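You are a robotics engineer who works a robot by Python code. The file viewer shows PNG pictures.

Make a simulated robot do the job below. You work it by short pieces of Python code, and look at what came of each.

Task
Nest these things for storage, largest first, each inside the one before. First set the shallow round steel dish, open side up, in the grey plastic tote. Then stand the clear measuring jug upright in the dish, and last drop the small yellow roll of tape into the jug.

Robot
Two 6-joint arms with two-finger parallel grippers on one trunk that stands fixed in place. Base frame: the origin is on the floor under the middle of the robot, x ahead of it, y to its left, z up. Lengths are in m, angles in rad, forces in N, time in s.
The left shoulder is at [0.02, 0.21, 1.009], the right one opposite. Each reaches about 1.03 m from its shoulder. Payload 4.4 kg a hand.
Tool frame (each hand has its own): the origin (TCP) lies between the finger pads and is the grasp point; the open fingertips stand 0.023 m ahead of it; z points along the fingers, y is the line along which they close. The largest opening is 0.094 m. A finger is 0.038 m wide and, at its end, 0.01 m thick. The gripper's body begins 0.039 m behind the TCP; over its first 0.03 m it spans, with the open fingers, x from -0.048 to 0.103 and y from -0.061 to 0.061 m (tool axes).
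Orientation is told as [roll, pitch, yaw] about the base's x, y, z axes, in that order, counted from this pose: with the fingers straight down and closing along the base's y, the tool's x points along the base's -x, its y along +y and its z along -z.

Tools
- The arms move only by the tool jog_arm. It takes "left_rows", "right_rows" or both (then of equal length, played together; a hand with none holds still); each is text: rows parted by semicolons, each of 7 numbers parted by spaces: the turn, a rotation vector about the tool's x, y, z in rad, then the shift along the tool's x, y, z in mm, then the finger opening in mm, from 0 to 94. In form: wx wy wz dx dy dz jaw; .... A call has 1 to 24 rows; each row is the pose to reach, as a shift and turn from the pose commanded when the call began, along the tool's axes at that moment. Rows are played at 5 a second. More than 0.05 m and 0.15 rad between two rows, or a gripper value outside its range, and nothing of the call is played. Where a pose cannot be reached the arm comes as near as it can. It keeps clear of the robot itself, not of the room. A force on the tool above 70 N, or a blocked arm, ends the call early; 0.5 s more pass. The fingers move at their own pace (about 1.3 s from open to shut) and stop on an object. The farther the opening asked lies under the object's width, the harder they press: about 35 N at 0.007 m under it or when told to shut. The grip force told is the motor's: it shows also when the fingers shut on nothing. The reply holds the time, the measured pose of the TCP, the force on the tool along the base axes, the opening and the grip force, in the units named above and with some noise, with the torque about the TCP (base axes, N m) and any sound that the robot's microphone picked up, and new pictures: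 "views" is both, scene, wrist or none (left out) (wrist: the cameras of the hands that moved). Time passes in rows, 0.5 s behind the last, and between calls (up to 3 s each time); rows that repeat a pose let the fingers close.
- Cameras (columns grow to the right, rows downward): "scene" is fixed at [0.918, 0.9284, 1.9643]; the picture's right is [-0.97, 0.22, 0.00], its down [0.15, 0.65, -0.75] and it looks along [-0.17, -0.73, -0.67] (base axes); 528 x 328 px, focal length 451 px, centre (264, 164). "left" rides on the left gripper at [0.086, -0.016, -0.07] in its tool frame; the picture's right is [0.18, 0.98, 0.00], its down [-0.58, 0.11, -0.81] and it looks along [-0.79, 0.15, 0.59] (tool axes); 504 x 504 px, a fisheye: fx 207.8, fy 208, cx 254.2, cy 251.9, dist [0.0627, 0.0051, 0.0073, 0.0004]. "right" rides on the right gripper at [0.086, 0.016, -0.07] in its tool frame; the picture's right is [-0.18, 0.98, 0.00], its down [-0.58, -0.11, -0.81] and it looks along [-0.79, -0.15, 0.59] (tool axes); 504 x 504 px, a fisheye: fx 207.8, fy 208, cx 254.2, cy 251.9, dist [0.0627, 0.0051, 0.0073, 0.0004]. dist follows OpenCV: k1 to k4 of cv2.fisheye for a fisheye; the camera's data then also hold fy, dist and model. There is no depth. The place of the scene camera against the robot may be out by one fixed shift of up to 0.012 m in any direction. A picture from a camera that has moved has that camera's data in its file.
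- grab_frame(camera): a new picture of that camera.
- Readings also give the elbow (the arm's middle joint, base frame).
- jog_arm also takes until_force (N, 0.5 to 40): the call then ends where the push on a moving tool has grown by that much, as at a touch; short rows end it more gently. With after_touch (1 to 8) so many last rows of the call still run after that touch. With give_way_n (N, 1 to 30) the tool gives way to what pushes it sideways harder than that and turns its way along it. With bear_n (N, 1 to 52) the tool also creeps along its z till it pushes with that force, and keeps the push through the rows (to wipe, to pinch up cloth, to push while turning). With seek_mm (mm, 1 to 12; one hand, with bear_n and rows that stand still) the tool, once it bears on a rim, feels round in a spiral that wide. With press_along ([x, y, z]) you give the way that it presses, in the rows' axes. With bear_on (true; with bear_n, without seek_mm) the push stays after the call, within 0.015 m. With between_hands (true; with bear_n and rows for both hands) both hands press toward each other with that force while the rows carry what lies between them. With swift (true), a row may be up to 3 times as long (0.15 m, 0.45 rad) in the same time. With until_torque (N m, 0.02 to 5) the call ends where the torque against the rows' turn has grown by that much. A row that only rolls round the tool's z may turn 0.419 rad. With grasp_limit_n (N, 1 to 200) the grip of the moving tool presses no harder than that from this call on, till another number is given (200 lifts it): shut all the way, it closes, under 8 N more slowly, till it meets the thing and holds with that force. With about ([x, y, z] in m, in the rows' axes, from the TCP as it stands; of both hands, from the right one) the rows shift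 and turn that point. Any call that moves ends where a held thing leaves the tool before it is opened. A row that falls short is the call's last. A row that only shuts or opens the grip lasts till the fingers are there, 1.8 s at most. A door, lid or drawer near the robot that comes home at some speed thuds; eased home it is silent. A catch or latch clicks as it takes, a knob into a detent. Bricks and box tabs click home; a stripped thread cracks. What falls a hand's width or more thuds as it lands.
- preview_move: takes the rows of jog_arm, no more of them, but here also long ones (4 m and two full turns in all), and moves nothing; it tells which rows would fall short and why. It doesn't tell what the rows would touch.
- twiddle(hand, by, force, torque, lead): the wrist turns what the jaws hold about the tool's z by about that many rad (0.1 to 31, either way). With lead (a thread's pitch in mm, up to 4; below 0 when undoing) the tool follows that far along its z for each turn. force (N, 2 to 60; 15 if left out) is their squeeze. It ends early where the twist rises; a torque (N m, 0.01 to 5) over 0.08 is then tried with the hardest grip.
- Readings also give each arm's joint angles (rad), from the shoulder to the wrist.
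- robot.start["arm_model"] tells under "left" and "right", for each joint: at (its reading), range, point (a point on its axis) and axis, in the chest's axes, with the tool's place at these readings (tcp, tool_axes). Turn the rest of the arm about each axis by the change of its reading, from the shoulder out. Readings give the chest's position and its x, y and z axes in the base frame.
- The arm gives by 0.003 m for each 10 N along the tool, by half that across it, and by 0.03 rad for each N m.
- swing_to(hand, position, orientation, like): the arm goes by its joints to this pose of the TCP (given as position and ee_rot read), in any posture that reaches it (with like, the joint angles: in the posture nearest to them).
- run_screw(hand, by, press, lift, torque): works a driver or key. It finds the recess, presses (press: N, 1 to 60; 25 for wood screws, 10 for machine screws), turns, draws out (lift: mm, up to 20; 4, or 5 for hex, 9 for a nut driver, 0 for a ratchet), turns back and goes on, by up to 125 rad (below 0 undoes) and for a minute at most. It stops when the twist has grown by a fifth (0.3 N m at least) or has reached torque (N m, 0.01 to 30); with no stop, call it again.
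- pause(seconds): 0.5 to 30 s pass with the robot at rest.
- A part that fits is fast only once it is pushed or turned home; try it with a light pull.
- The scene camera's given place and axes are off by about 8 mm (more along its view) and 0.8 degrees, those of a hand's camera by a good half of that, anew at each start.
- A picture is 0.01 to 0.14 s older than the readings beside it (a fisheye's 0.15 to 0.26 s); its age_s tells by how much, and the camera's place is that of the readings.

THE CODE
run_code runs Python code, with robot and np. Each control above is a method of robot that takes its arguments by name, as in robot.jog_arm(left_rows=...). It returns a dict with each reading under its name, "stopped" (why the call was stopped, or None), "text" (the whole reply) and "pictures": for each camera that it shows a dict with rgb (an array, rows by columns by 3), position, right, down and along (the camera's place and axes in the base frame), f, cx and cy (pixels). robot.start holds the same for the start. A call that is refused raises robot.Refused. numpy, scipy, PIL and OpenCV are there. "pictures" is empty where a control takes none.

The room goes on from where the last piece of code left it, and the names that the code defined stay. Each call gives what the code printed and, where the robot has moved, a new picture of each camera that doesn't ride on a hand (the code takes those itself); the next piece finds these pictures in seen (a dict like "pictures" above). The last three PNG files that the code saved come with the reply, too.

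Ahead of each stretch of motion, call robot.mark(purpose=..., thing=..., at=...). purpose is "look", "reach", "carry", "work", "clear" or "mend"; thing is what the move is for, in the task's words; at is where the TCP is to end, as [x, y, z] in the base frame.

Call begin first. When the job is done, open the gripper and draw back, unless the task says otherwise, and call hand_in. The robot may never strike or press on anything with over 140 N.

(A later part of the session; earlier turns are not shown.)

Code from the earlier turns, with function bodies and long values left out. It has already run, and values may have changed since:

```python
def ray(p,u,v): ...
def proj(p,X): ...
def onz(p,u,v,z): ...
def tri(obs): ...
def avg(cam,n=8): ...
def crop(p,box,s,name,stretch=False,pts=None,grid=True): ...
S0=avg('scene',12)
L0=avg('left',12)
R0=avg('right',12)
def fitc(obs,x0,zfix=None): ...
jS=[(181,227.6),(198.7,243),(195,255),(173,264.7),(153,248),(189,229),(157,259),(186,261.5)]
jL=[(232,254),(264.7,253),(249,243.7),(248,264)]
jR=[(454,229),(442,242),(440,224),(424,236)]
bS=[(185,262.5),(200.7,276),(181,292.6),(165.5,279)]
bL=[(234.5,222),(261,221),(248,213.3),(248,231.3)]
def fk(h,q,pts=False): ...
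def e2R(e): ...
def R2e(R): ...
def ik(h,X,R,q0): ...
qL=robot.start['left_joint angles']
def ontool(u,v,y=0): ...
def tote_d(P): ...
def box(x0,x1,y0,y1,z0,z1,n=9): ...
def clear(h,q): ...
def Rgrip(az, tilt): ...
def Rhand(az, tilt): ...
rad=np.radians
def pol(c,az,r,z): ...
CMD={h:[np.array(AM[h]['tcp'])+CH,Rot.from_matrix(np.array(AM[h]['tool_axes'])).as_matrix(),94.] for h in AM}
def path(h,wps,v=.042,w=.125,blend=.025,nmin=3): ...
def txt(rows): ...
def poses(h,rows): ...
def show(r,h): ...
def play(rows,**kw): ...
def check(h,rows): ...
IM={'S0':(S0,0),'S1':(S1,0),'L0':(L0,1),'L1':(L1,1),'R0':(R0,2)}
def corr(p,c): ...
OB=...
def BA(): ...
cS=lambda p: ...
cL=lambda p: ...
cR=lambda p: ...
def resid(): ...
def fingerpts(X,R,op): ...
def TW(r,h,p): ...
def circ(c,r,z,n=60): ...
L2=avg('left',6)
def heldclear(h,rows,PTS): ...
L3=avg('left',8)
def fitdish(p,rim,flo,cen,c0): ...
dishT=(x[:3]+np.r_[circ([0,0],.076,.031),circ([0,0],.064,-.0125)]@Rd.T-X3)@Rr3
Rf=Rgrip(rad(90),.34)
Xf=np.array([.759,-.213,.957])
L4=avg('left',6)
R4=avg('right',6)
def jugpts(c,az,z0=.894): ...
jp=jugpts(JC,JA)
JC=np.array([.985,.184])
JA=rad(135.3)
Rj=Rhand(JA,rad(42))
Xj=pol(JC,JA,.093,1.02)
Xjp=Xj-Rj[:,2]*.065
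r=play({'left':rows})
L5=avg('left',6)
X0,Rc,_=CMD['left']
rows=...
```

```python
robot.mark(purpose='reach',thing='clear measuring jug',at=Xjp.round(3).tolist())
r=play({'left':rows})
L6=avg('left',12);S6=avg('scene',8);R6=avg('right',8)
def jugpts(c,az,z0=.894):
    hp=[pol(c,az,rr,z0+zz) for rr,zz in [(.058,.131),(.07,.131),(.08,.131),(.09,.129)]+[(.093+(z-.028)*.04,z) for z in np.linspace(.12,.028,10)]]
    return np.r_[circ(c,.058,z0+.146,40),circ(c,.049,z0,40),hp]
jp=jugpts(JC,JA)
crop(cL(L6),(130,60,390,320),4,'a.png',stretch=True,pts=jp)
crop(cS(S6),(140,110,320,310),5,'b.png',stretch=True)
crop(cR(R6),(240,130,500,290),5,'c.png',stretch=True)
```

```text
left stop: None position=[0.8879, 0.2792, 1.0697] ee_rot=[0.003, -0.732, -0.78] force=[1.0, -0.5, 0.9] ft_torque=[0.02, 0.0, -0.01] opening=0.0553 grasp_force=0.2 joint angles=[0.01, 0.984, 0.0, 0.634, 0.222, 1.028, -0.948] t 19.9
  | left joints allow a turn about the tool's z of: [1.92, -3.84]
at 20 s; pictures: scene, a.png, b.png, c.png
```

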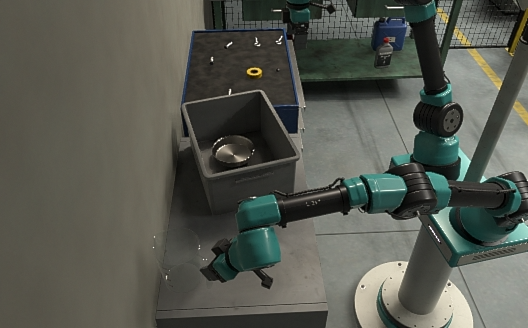

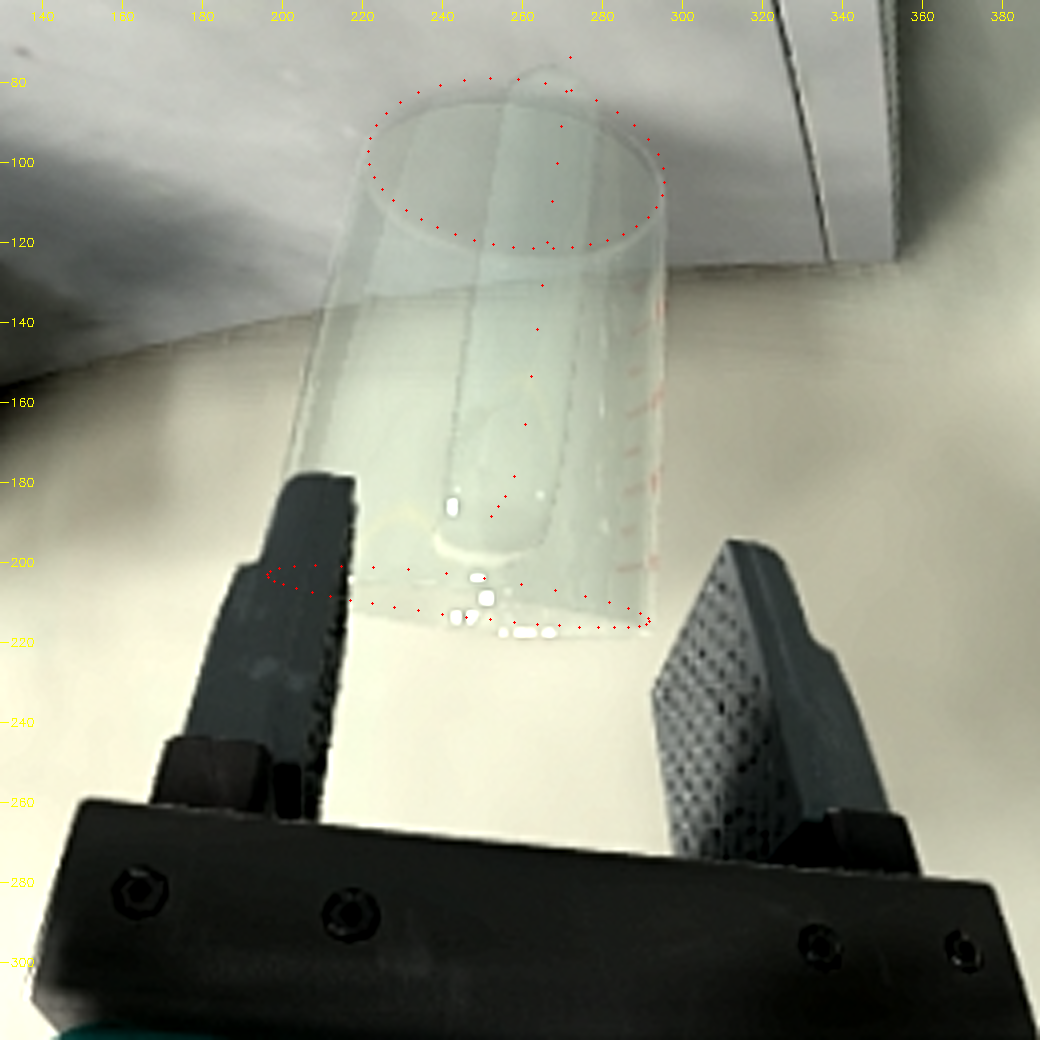

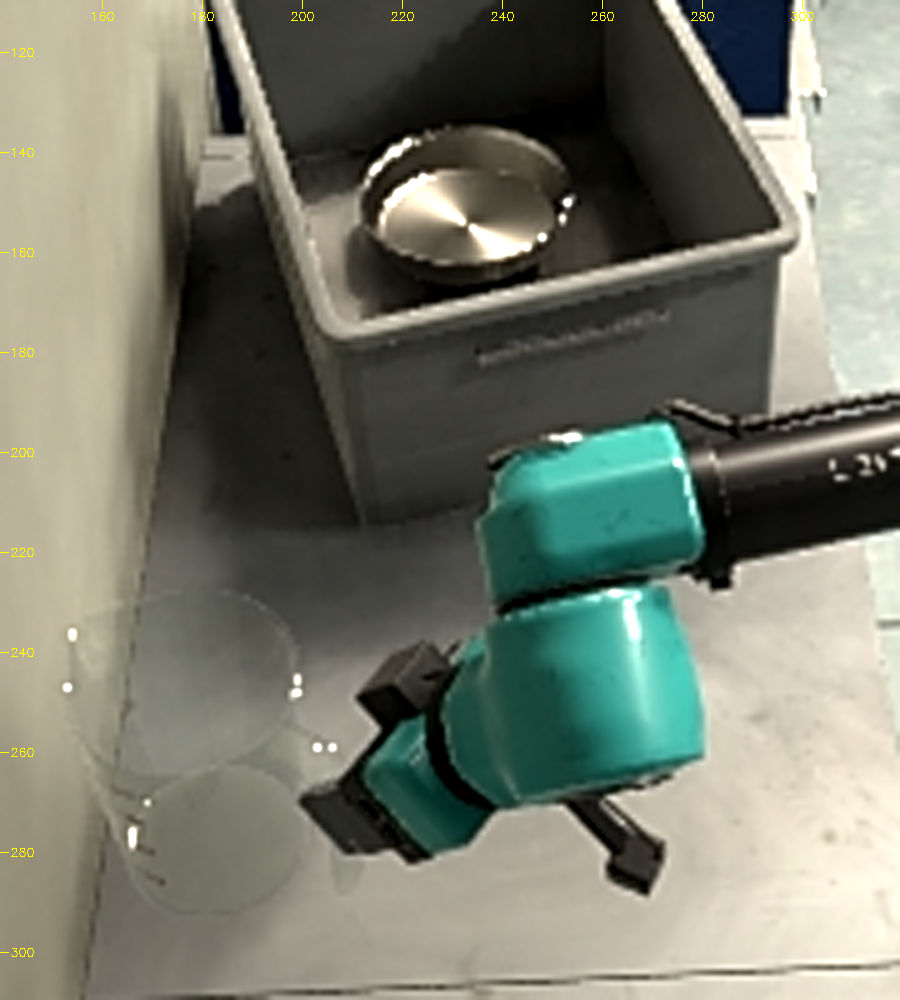

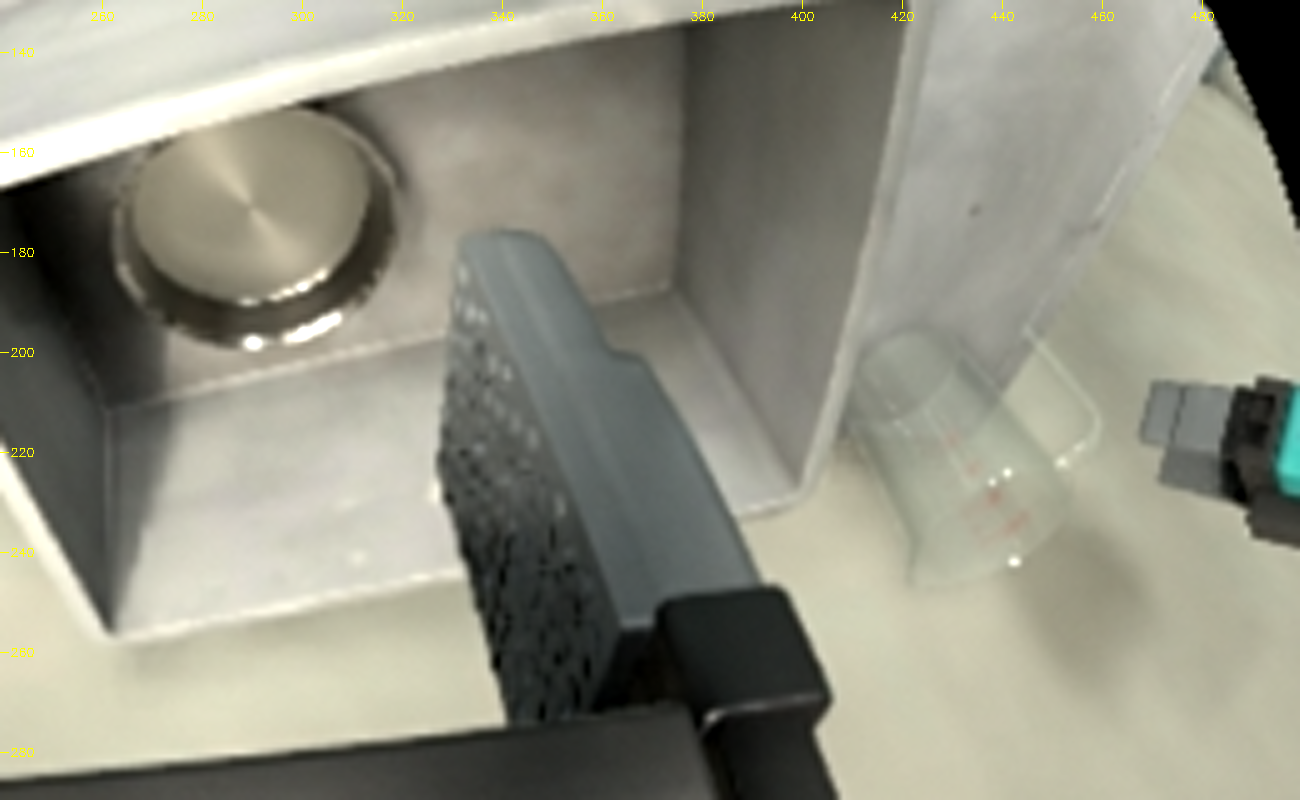

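```python
IM.update({'L4':(L4,1),'L5':(L5,1),'L3':(L3,1),'L2':(L2,1),'L6':(L6,1),'S6':(S6,0),'R6':(R6,2)})
OB['dish2']=[('L5',193.5,149.5),('S6',233,154.7),('R6',289.6,171)]
OB['hb']=[('S0',208.5,288),('R0',444.6,195),('L3',418.3,295.5),('L6',267,76)]
OB['t1'].append(('L2',274,38))
OB['B']+= [('L3',73.5,231),('L5',54,311)]
CE,PT=BA()
def onplane(p,u,v,P0,n):
    o,d=ray(p,u,v);return o+d*((P0-o)@n)/(d@n)
er=np.array([np.cos(JA),np.sin(JA),0]);et=np.array([np.sin(JA),-np.cos(JA),0])
for uv,rr in [((242,178),.096),((270,178),.096),((249.5,120),.094),((276,120),.094),((252,199.5),.09),((221,98),0),((296,107),0),((292.5,217),0),((201,175),0),((294,188),0)]:
    X=onplane(cL(L6),*uv,pol(JC,JA,rr,1),er);print(uv,'t',((X[:2]-JC)@et[:2]).round(4),'z',X[2].round(4))
for uv in [(425,333),(419,300),(410,341.7),(405.5,339),(407,348)]:
    X=onplane(cL(L3),*uv,pol(JC,JA,0,1)-.002*et,et);print(uv,'r',((X[:2]-JC)@er[:2]).round(4),'z',X[2].round(4))
```

```text
cam [[ 0.002   0.0035 -0.0083 -0.003  -0.0029  0.0096]
 [-0.0052  0.0039 -0.0072 -0.004   0.0046  0.0004]
 [ 0.0029  0.0013  0.0033  0.0008 -0.0025  0.003 ]] table 0.8966 0.0015 rms 0.85 2.8
dishf [0.7433 0.212  0.9083] [0.0012 0.001  0.0019]
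t1 [0.6521 0.2586 0.8965] [0.0009 0.0006 0.0016]
t2 [0.8583 0.3095 0.8968] [0.0017 0.001  0.0016]
t3 [0.6263 0.3703 0.8966] [0.0011 0.0009 0.0016]
t4 [ 0.6102 -0.2798  0.8966] [0.0016 0.0015 0.0016]
t5 [ 0.548  -0.2689  0.8966] [0.0015 0.0014 0.0016]
t6 [ 0.4912 -0.3684  0.8965] [0.0015 0.0016 0.0016]
t7 [0.8466 0.1117 0.8967] [0.0016 0.0014 0.0016]
A [ 0.6301 -0.4172  1.0759] [0.0017 0.0018 0.0024]
B [ 0.8973 -0.3971  1.0777] [0.0019 0.0015 0.0012]
C [ 0.8724 -0.0217  1.0744] [0.0019 0.0018 0.002 ]
D [ 0.5988 -0.0476  1.0766] [0.0012 0.0011 0.0016]
ring [ 0.7299 -0.3401  0.8984] [0.002 0.002 0.003]
fB [ 0.8942 -0.393   0.9071] [0.0045 0.0029 0.0049]
jugb [0.9807 0.182  0.8966] [0.0021 0.0021 0.0028]
Tape [ 0.5841 -0.7302  0.9745] [0.0022 0.0065 0.0057]
hb [0.9156 0.2472 0.9252] [0.0014 0.0012 0.0012]
hk [0.9154 0.2475 1.0237] [0.002  0.0017 0.0023]
blue1 [ 0.4714 -0.4571  0.9636] [0.0015 0.0024 0.0046]
blue2 [ 0.7946 -1.1985  0.9672] [0.0038 0.0121 0.0063]
dish2 [ 0.7585 -0.2839  0.9122] [0.0016 0.0014 0.0024]
(242, 178) t -0.0133 z 1.0258
(270, 178) t 0.0083 z 1.0224
(249.5, 120) t -0.0136 z 0.9748
(276, 120) t 0.0082 z 0.9701
(252, 199.5) t -0.0029 z 1.0404
(221, 98) t -0.05 z 0.894
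(296, 107) t 0.0517 z 0.8856
(292.5, 217) t 0.0618 z 1.0407
(201, 175) t -0.0582 z 1.0039
(294, 188) t 0.0595 z 1.0032
(425, 333) r 0.0983 z 1.0092
(419, 300) r 0.0954 z 0.9335
(410, 341.7) r 0.0671 z 1.0254
(405.5, 339) r 0.0584 z 1.0193
(407, 348) r 0.0605 z 1.038
at 20 s; pictures: none, as the robot has not moved
```

```python
Xj=pol(JC,JA,.0945,1.021)-.0025*et;JA2=rad(136.6);Rj=Rhand(JA2,rad(42))
rows=path('left',[(Xj,Rj,46)],v=.02)
shut=rows[-1].copy();shut[6]=0
rows=np.r_[rows,rows[-1:],[shut]];check('left',rows)
robot.mark(purpose='reach',thing='clear measuring jug',at=Xj.round(3).tolist())
r=play({'left':rows})
L7=avg('left',12);S7=avg('scene',8);R7=avg('right',8)
X7=np.array(r['left_position']);Rr7=e2R(r['left_ee_rot'])
jp=jugpts(JC,JA2,.896)
crop(cL(L7),(100,0,420,300),3,'a.png',stretch=True,pts=jp)
crop(cS(S7),(140,200,290,310),7,'b.png',stretch=True,pts=jp)
crop(cR(R7),(390,170,504,270),9,'c.png',stretch=True,pts=jp)
```

```text
8 rows {'body': 0.207, 'cam': 0.293, 'wrist': 0.258, 'j6': 0.247, 'fore': 0.27, '-ikerr': -0.0} q [-0.006  1.116  0.     0.506  0.208  1.011 -0.911]
every row is in reach
left stop: None position=[0.916, 0.2493, 1.0219] ee_rot=[0.003, -0.729, -0.753] force=[-0.3, 0.7, -0.2] ft_torque=[0.04, 0.01, -0.02] opening=0.0217 grasp_force=34.9 joint angles=[-0.009, 1.114, 0.0, 0.511, 0.201, 1.007, -0.902] t 22.1
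  | left joints allow a turn about the tool's z of: [2.094, -3.84]
at 22 s; pictures: scene, a.png, b.png, c.png
```

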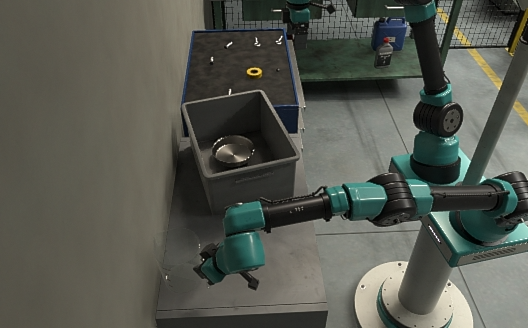

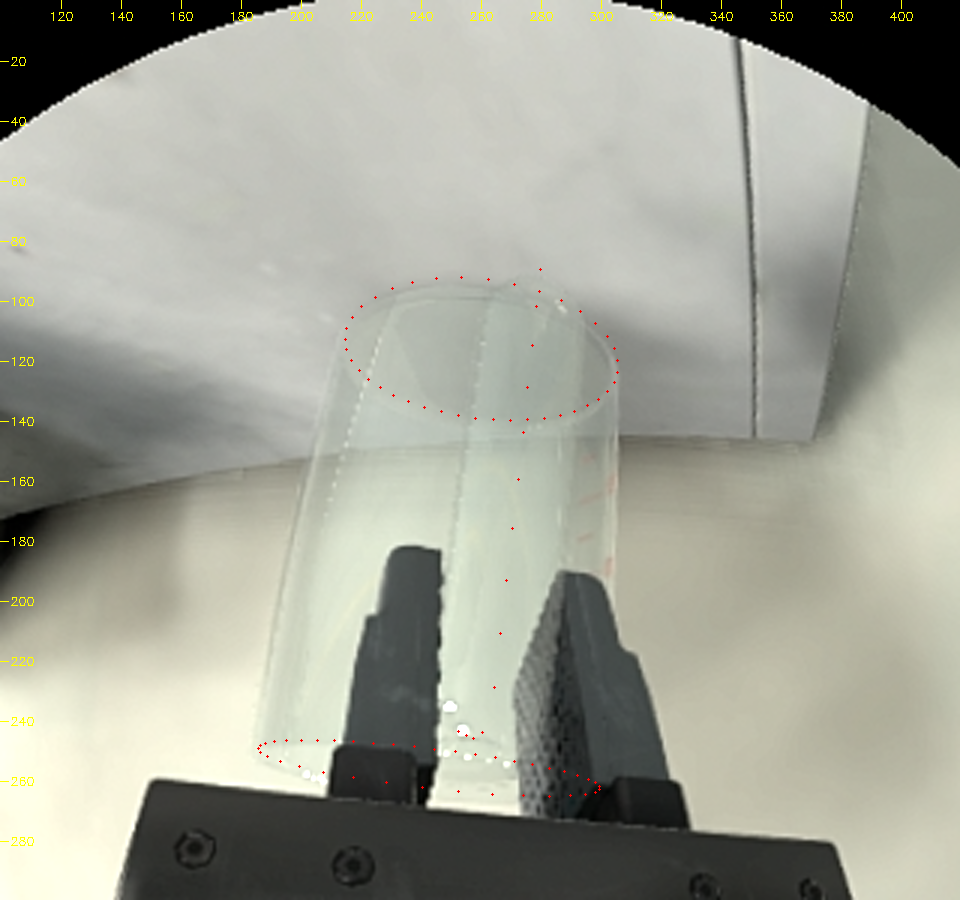

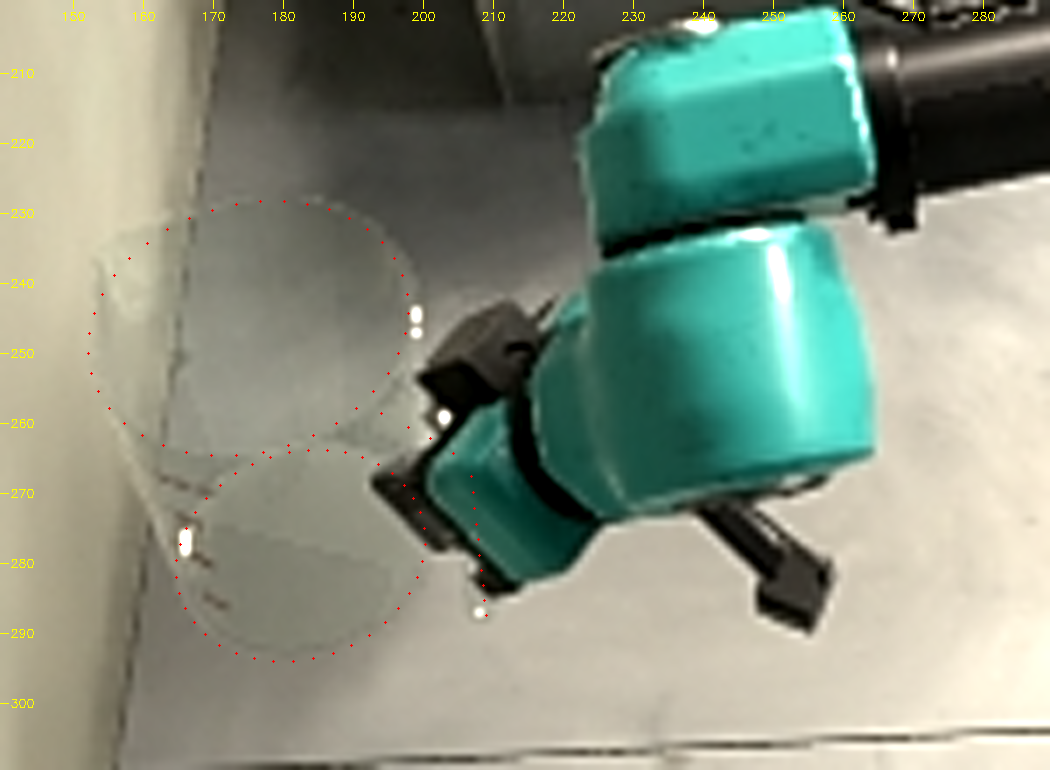

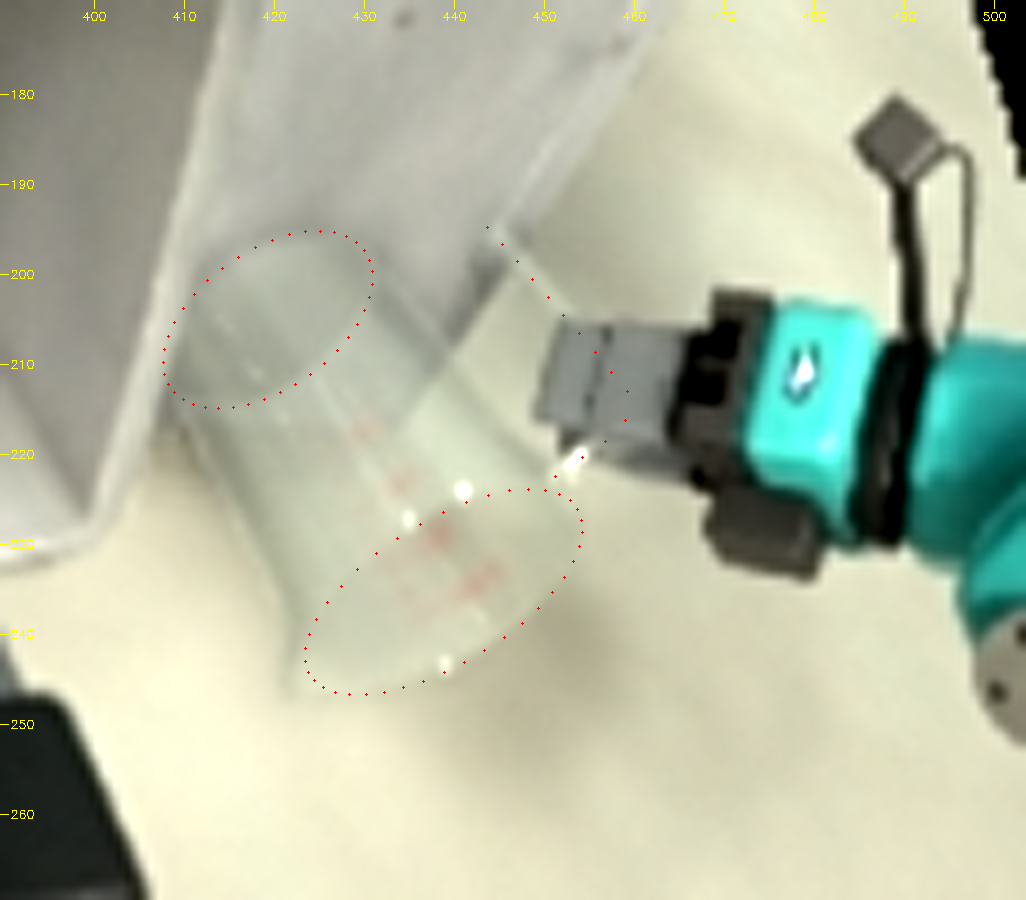

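```python
JC=np.array([.9835,.1835]);jugT=(jugpts(JC,JA2,.896)-X7)@Rr7;jbT=Rr7.T@(np.r_[JC,.896]-X7)
Xl=np.array([.82,.215,1.23])
rows=path('left',[([.908,.255,1.07],Rj,0),(Xl,Rhand(rad(128),rad(42)),0)],v=.034,blend=.02);check('left',rows);print(heldclear('left',rows,jugT))
robot.mark(purpose='carry',thing='clear measuring jug',at=Xl.round(3).tolist())
r=play({'left':rows})
L8=avg('left',12);S8=avg('scene',8);R8=avg('right',8)
def W(r,h,P): return np.array(r[h+'_position'])+P@e2R(r[h+'_ee_rot']).T
jp=W(r,'left',jugT)
crop(cL(L8),(100,0,420,300),3,'a.png',stretch=True,pts=jp)
crop(cS(S8),(160,110,310,250),7,'b.png',stretch=True,pts=jp)
crop(cR(R8),(390,190,504,350),6,'c.png',stretch=True,pts=jp)
```

```text
9 rows {'body': 0.209, 'cam': 0.294, 'wrist': 0.26, 'j6': 0.253, 'fore': 0.276, '-ikerr': -0.0} q [-0.134  0.779  0.     0.7    0.199  1.204 -0.881]
every row is in reach
[0.16  0.159 0.154 0.145 0.131 0.119 0.108 0.104 0.104]
left stop: None position=[0.8188, 0.2168, 1.2316] ee_rot=[0.003, -0.729, -0.898] force=[0.3, 0.7, -2.1] ft_torque=[0.05, 0.1, 0.01] opening=0.0217 grasp_force=35.7 joint angles=[-0.138, 0.775, 0.0, 0.702, 0.187, 1.203, -0.867] t 24.3
  | left joints allow a turn about the tool's z of: [2.094, -3.84]
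at 24 s; pictures: scene, a.png, b.png, c.png
```

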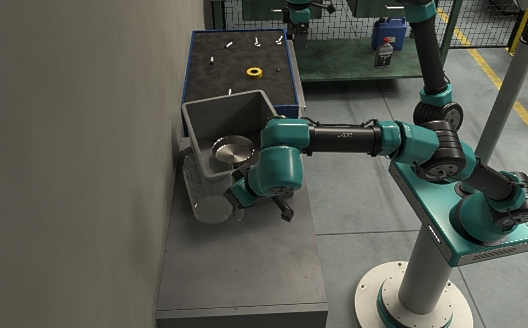

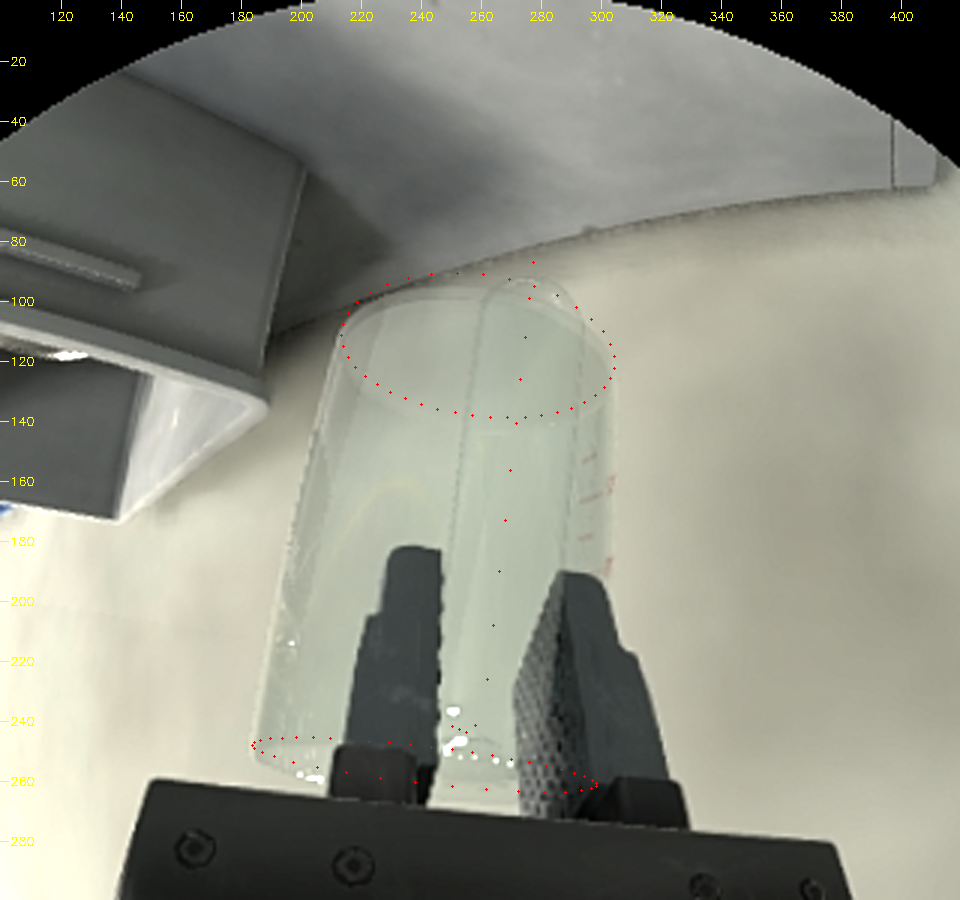

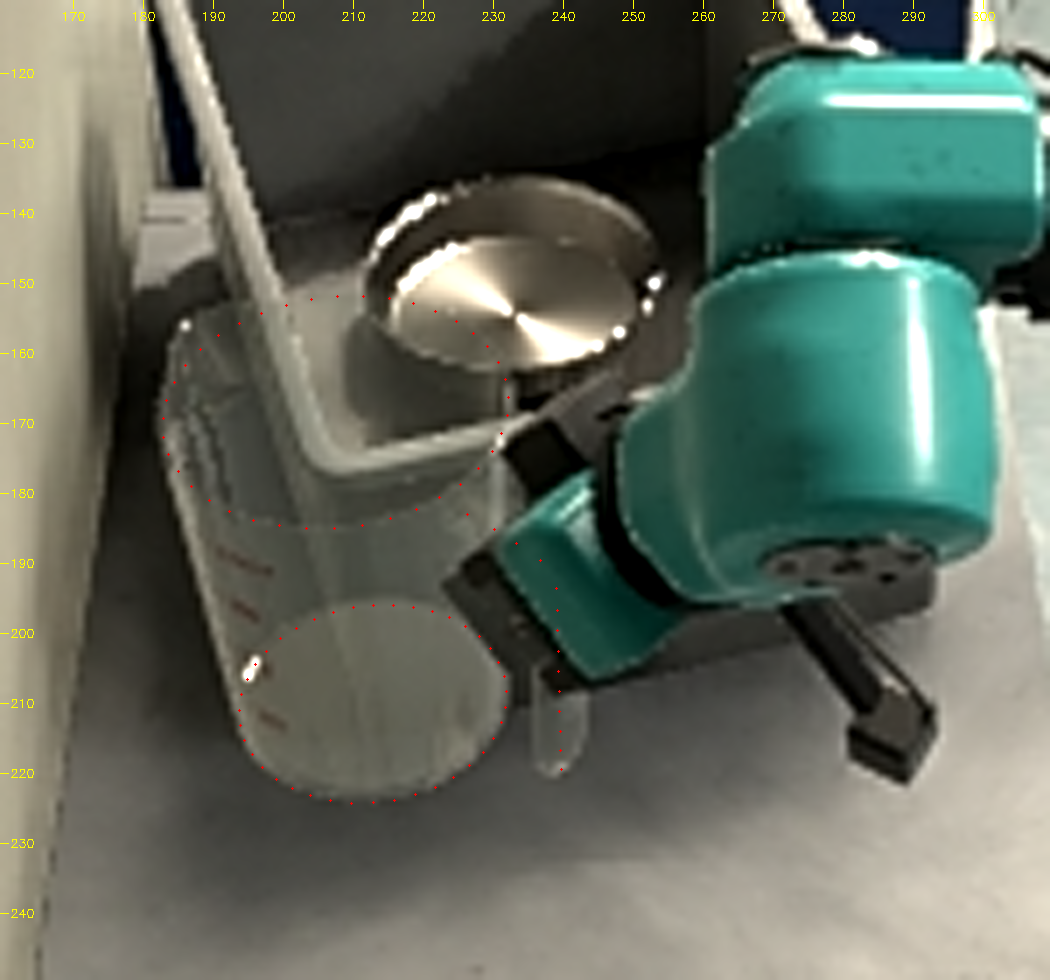

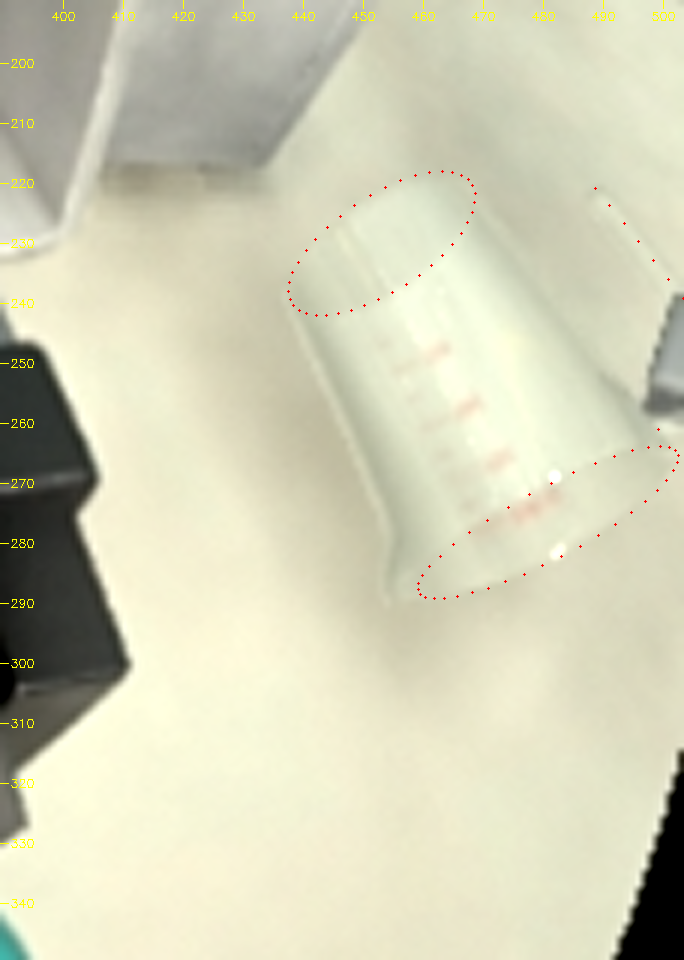

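```python
TC=np.mean([PT[k][:2] for k in 'ABCD'],0);TZ=1.078
D2=np.array([.7595,-.2835]);Rp=Rhand(rad(105),rad(42))
Xp=np.r_[D2,.913]-Rp@jbT;print(Xp,clear('left',ik('left',Xp,Rp,qL)[0]))
Xa=Xp+[0,0,.045]
rows=path('left',[([.78,.08,1.25],Rhand(rad(118),rad(42)),0),([.733,-.17,1.245],Rp,0),(Xp+[0,0,.12],Rp,0),(Xa,Rp,0)],v=.038,blend=.025);check('left',rows);hc=heldclear('left',rows,jugT);print(hc)
assert hc.min()>.03
robot.mark(purpose='carry',thing='clear measuring jug',at=Xa.round(3).tolist())
r=play({'left':rows})
L9=avg('left',12);S9=avg('scene',8);R9=avg('right',8)
jp=np.r_[W(r,'left',jugT),circ(D2,.0755,.943),circ(D2,.064,.913)]
crop(cL(L9),(100,0,420,300),3,'a.png',stretch=True,pts=jp)
crop(cS(S9),(170,70,310,200),7,'b.png',stretch=True,pts=jp)
crop(cR(R9),(220,120,440,290),5,'c.png',stretch=True,pts=jp)
```

```text
[ 0.73721953 -0.19137734  1.03851373] {'body': 0.051, 'cam': 0.023, 'wrist': 0.045, 'j6': 0.031, 'fore': 0.116}
17 rows {'body': 0.058, 'cam': 0.023, 'wrist': 0.075, 'j6': 0.075, 'fore': 0.154, '-ikerr': -0.0} q [-0.548  0.992  0.     0.982  0.288  0.841 -0.951]
every row is in reach
[0.091 0.065 0.043 0.043 0.045 0.045 0.047 0.06  0.069 0.079 0.087 0.086
 0.084 0.078 0.076 0.076 0.072]
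left stop: None position=[0.7393, -0.1921, 1.0831] ee_rot=[-0.001, -0.731, -1.307] force=[-0.6, -0.2, -1.3] ft_torque=[0.14, 0.07, 0.0] opening=0.0217 grasp_force=35.0 joint angles=[-0.548, 0.998, 0.0, 0.972, 0.283, 0.846, -0.946] t 28.1
  | left joints allow a turn about the tool's z of: [1.92, -3.84]
at 28 s; pictures: scene, a.png, b.png, c.png
```

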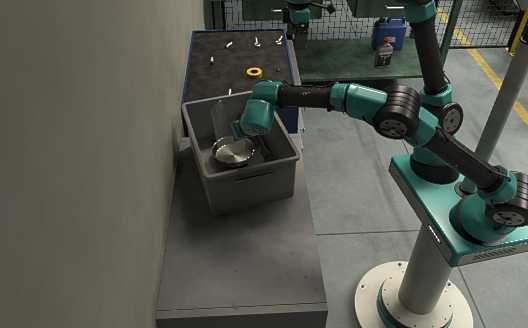

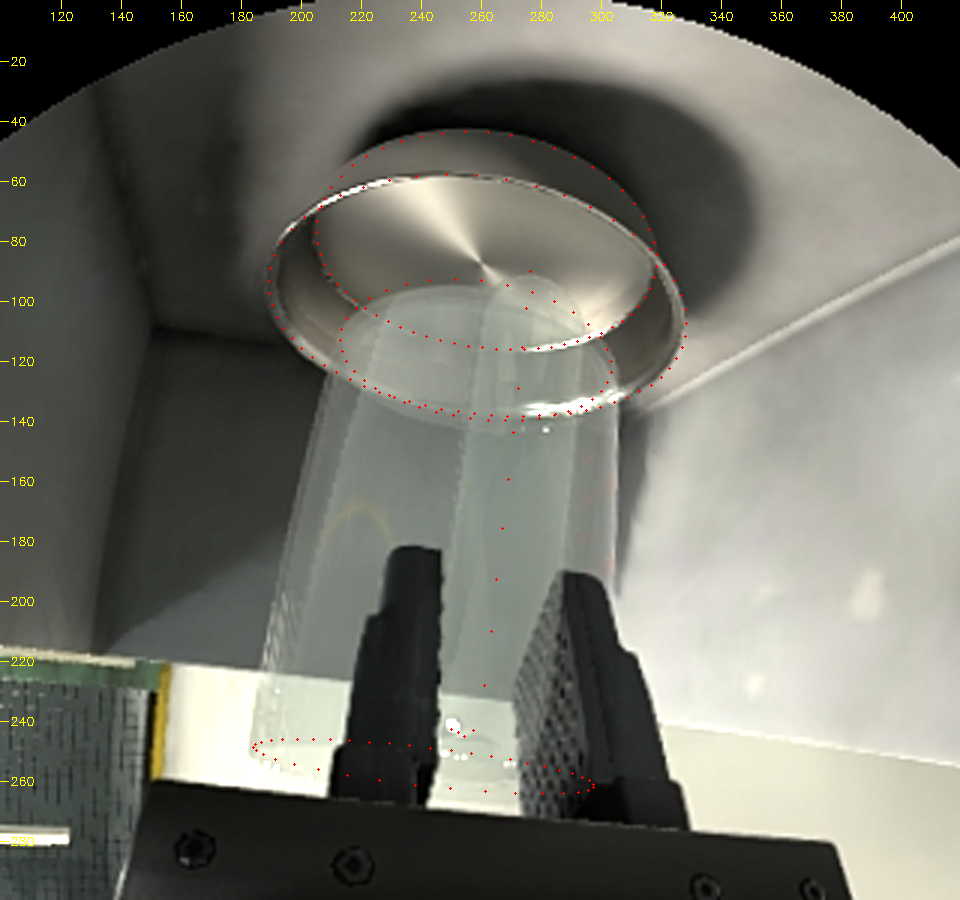

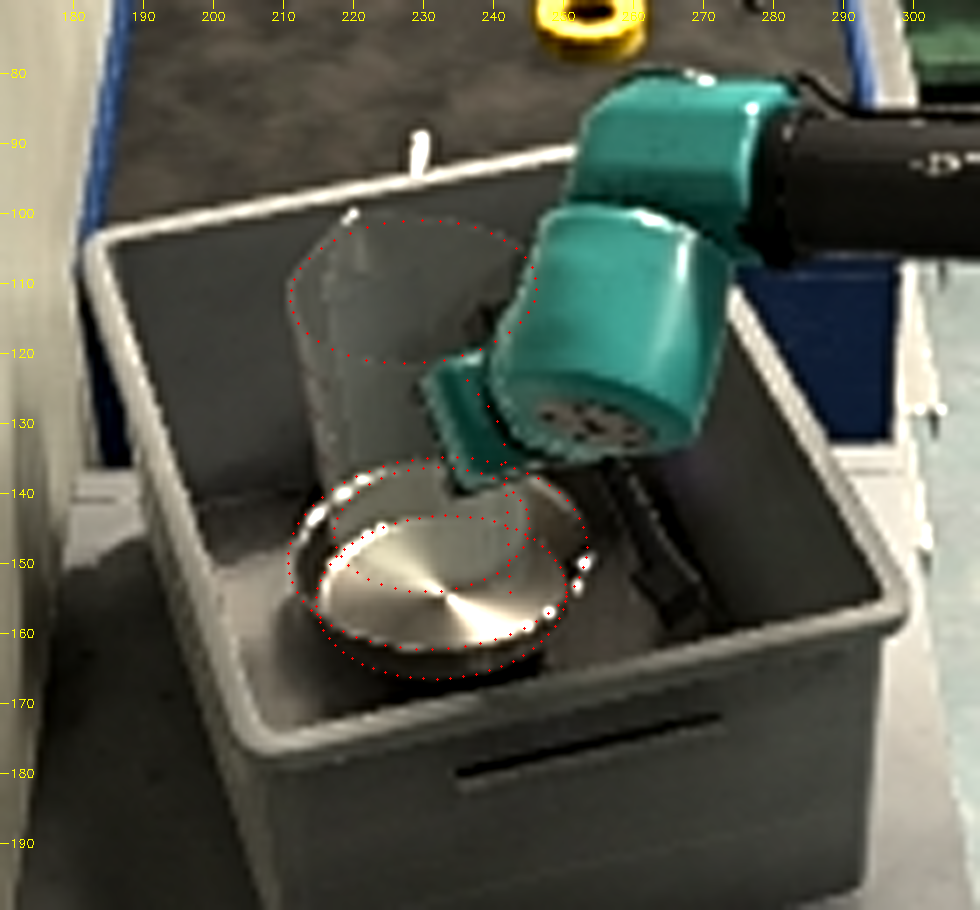

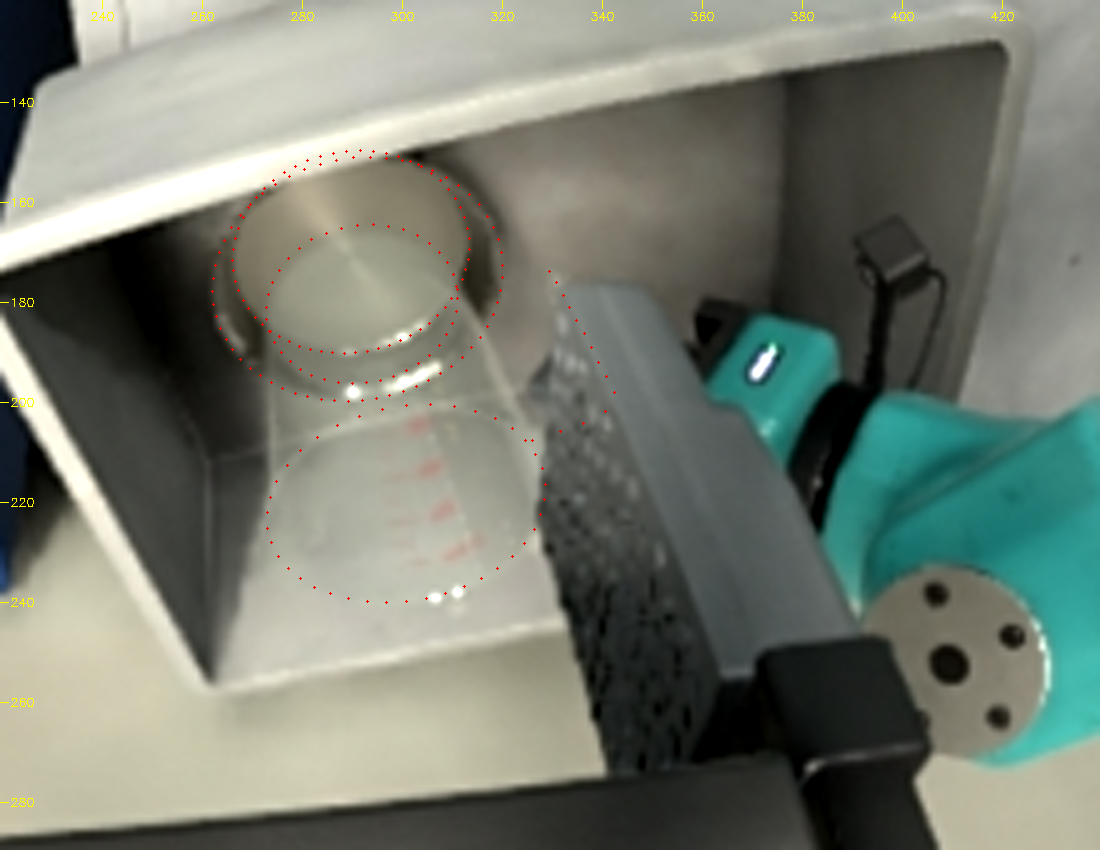

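```python
Xq=Xp+[-.0015,.001,-.012]
rows=path('left',[(Xq,Rp,0)],v=.005)
robot.mark(purpose='carry',thing='clear measuring jug',at=(Xp+[-.0015,.001,0]).round(3).tolist())
r=play({'left':rows},until_force=3.)
L10=avg('left',8);S10=avg('scene',8);R10=avg('right',8)
jp=np.r_[W(r,'left',jugT),circ(D2,.0755,.943)];print(W(r,'left',jbT))
crop(cL(L10),(100,0,420,300),3,'a.png',stretch=True,pts=jp)
crop(cR(R10),(220,120,440,290),5,'c.png',stretch=True,pts=jp)
```

```text
left stop: stopped in row 12 (left hand): the force on the tool changed by as much as was asked; the commanded pose now lies on the row's line, as far along as the tool got position=[0.7382, -0.1902, 1.0378] ee_rot=[-0.001, -0.731, -1.307] force=[0.5, 0.3, -0.9] ft_torque=[0.14, 0.04, 0.02] opening=0.0217 grasp_force=34.7 joint angles=[-0.531, 1.019, 0.0, 1.037, 0.314, 0.768, -1.004] t 31.0
  | left joints allow a turn about the tool's z of: [1.92, -4.014]
  | stopped in row 12 (left hand): the force on the tool changed by as much as was asked; the commanded pose now lies on the row's line, as far along as the tool got
[ 0.76044596 -0.28207012  0.91209519]
at 31 s; pictures: scene, a.png, c.png
```

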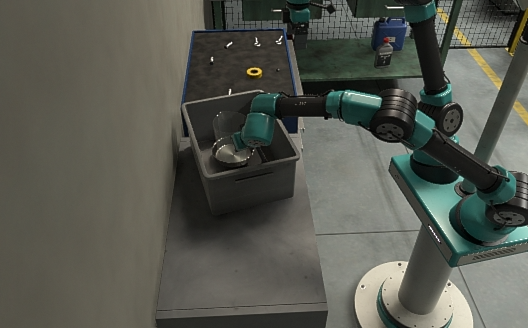

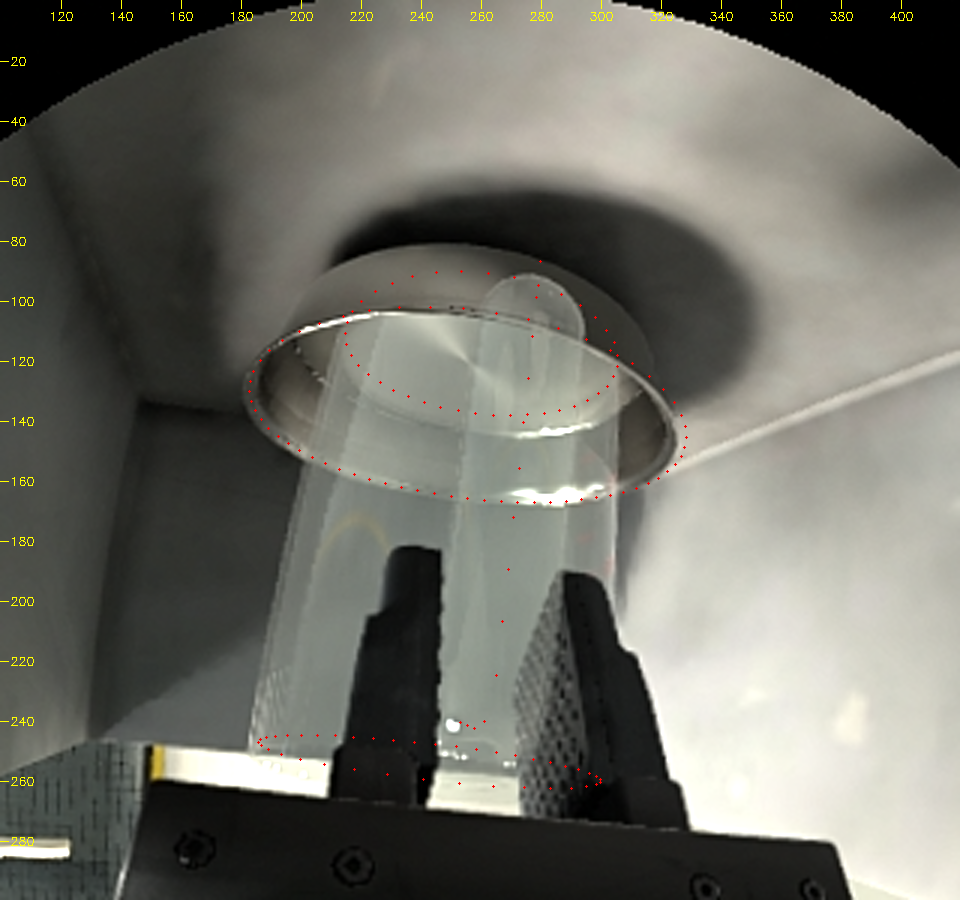

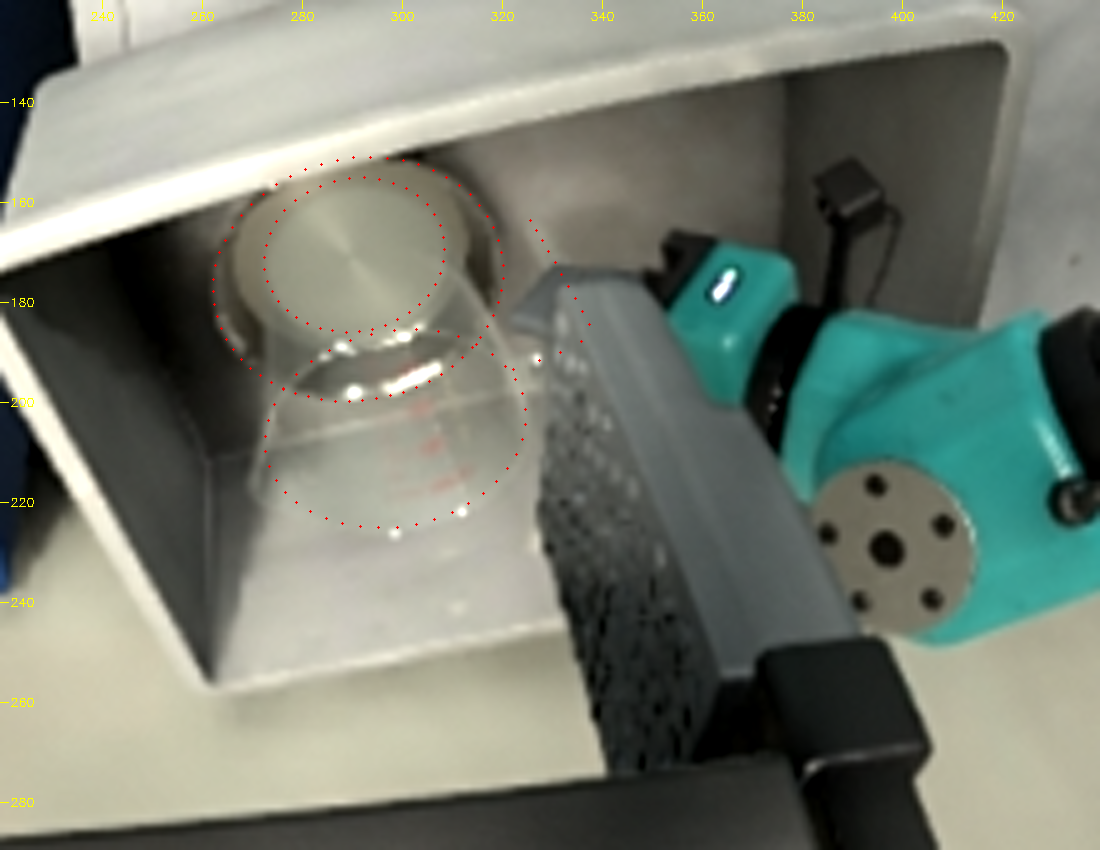

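```python
X0,Rc,_=CMD['left'];CMD['left'][2]=46
Xo=np.array([.66,.06,1.21])
rows=path('left',[(X0+[-.001,.004,.115],Rc,46),(X0+[-.015,.06,.165],Rc,46),(Xo,Rc,46)],v=.036,blend=.018)
rows=np.r_[[[0,0,0,0,0,0,46.]],rows];check('left',rows);print(heldclear('left',rows,box(-.02,.02,-.04,.04,-.04,.023)))
robot.mark(purpose='clear',thing='clear measuring jug',at=Xo.round(3).tolist())
r=play({'left':rows})
S11=avg('scene',10);R11=avg('right',10)
TP=np.array([.585,-.731]);Rt=e2R([0,0,-.3]);Xtp=np.r_[TP,1.06]
rows=path('right',[(Xtp+[-.003,.02,.06],Rt,94),(Xtp,Rt,94)]);check('right',rows)
robot.mark(purpose='reach',thing='small yellow roll of tape',at=Xtp.round(3).tolist())
r=play({'right':rows})
R12=avg('right',8);S12=avg('scene',8)
jp=np.r_[jugpts([.7604,-.282],rad(105),.912),circ(D2,.0755,.943)]
crop(cR(R11),(220,120,400,270),6,'a.png',stretch=True,pts=jp)
crop(cS(S11),(170,55,310,200),7,'b.png',stretch=True,pts=jp)
crop(cR(R12),(130,50,370,290),4,'c.png',stretch=True,pts=circ(TP,.034,.974))
```

```text
14 rows {'body': 0.051, 'cam': 0.021, 'wrist': 0.044, 'j6': 0.03, 'fore': 0.116, '-ikerr': -0.0} q [-0.344  0.507  0.     1.353  0.328  1.008 -1.135]
every row is in reach
[0.081 0.081 0.083 0.088 0.096 0.107 0.117 0.114 0.101 0.098 0.1   0.111
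 0.123 0.129]
left stop: None position=[0.6566, 0.0583, 1.2094] ee_rot=[-0.001, -0.732, -1.307] force=[0.2, -0.1, -0.2] ft_torque=[0.01, -0.02, 0.02] opening=0.0461 grasp_force=0.0 joint angles=[-0.347, 0.503, 0.0, 1.361, 0.328, 1.004, -1.133] t 34.7
  | left joints allow a turn about the tool's z of: [1.745, -4.014]
14 rows {'body': 0.181, 'cam': 0.242, 'wrist': 0.219, 'j6': 0.224, 'fore': 0.24, '-ikerr': -0.0} q [ 0.533  0.674  0.     0.921 -0.306  1.373 -0.199]
every row is in reach
right stop: None position=[0.5859, -0.7318, 1.0581] ee_rot=[-0.005, 0.0, -0.297] force=[0.2, -0.2, 1.2] ft_torque=[-0.02, 0.01, -0.01] opening=0.0937 grasp_force=0.1 joint angles=[0.532, 0.677, 0.0, 0.92, -0.309, 1.37, -0.201] t 37.9
  | right joints allow a turn about the tool's z of: [3.142, -2.793]
at 38 s; pictures: scene, a.png, b.png, c.png
```

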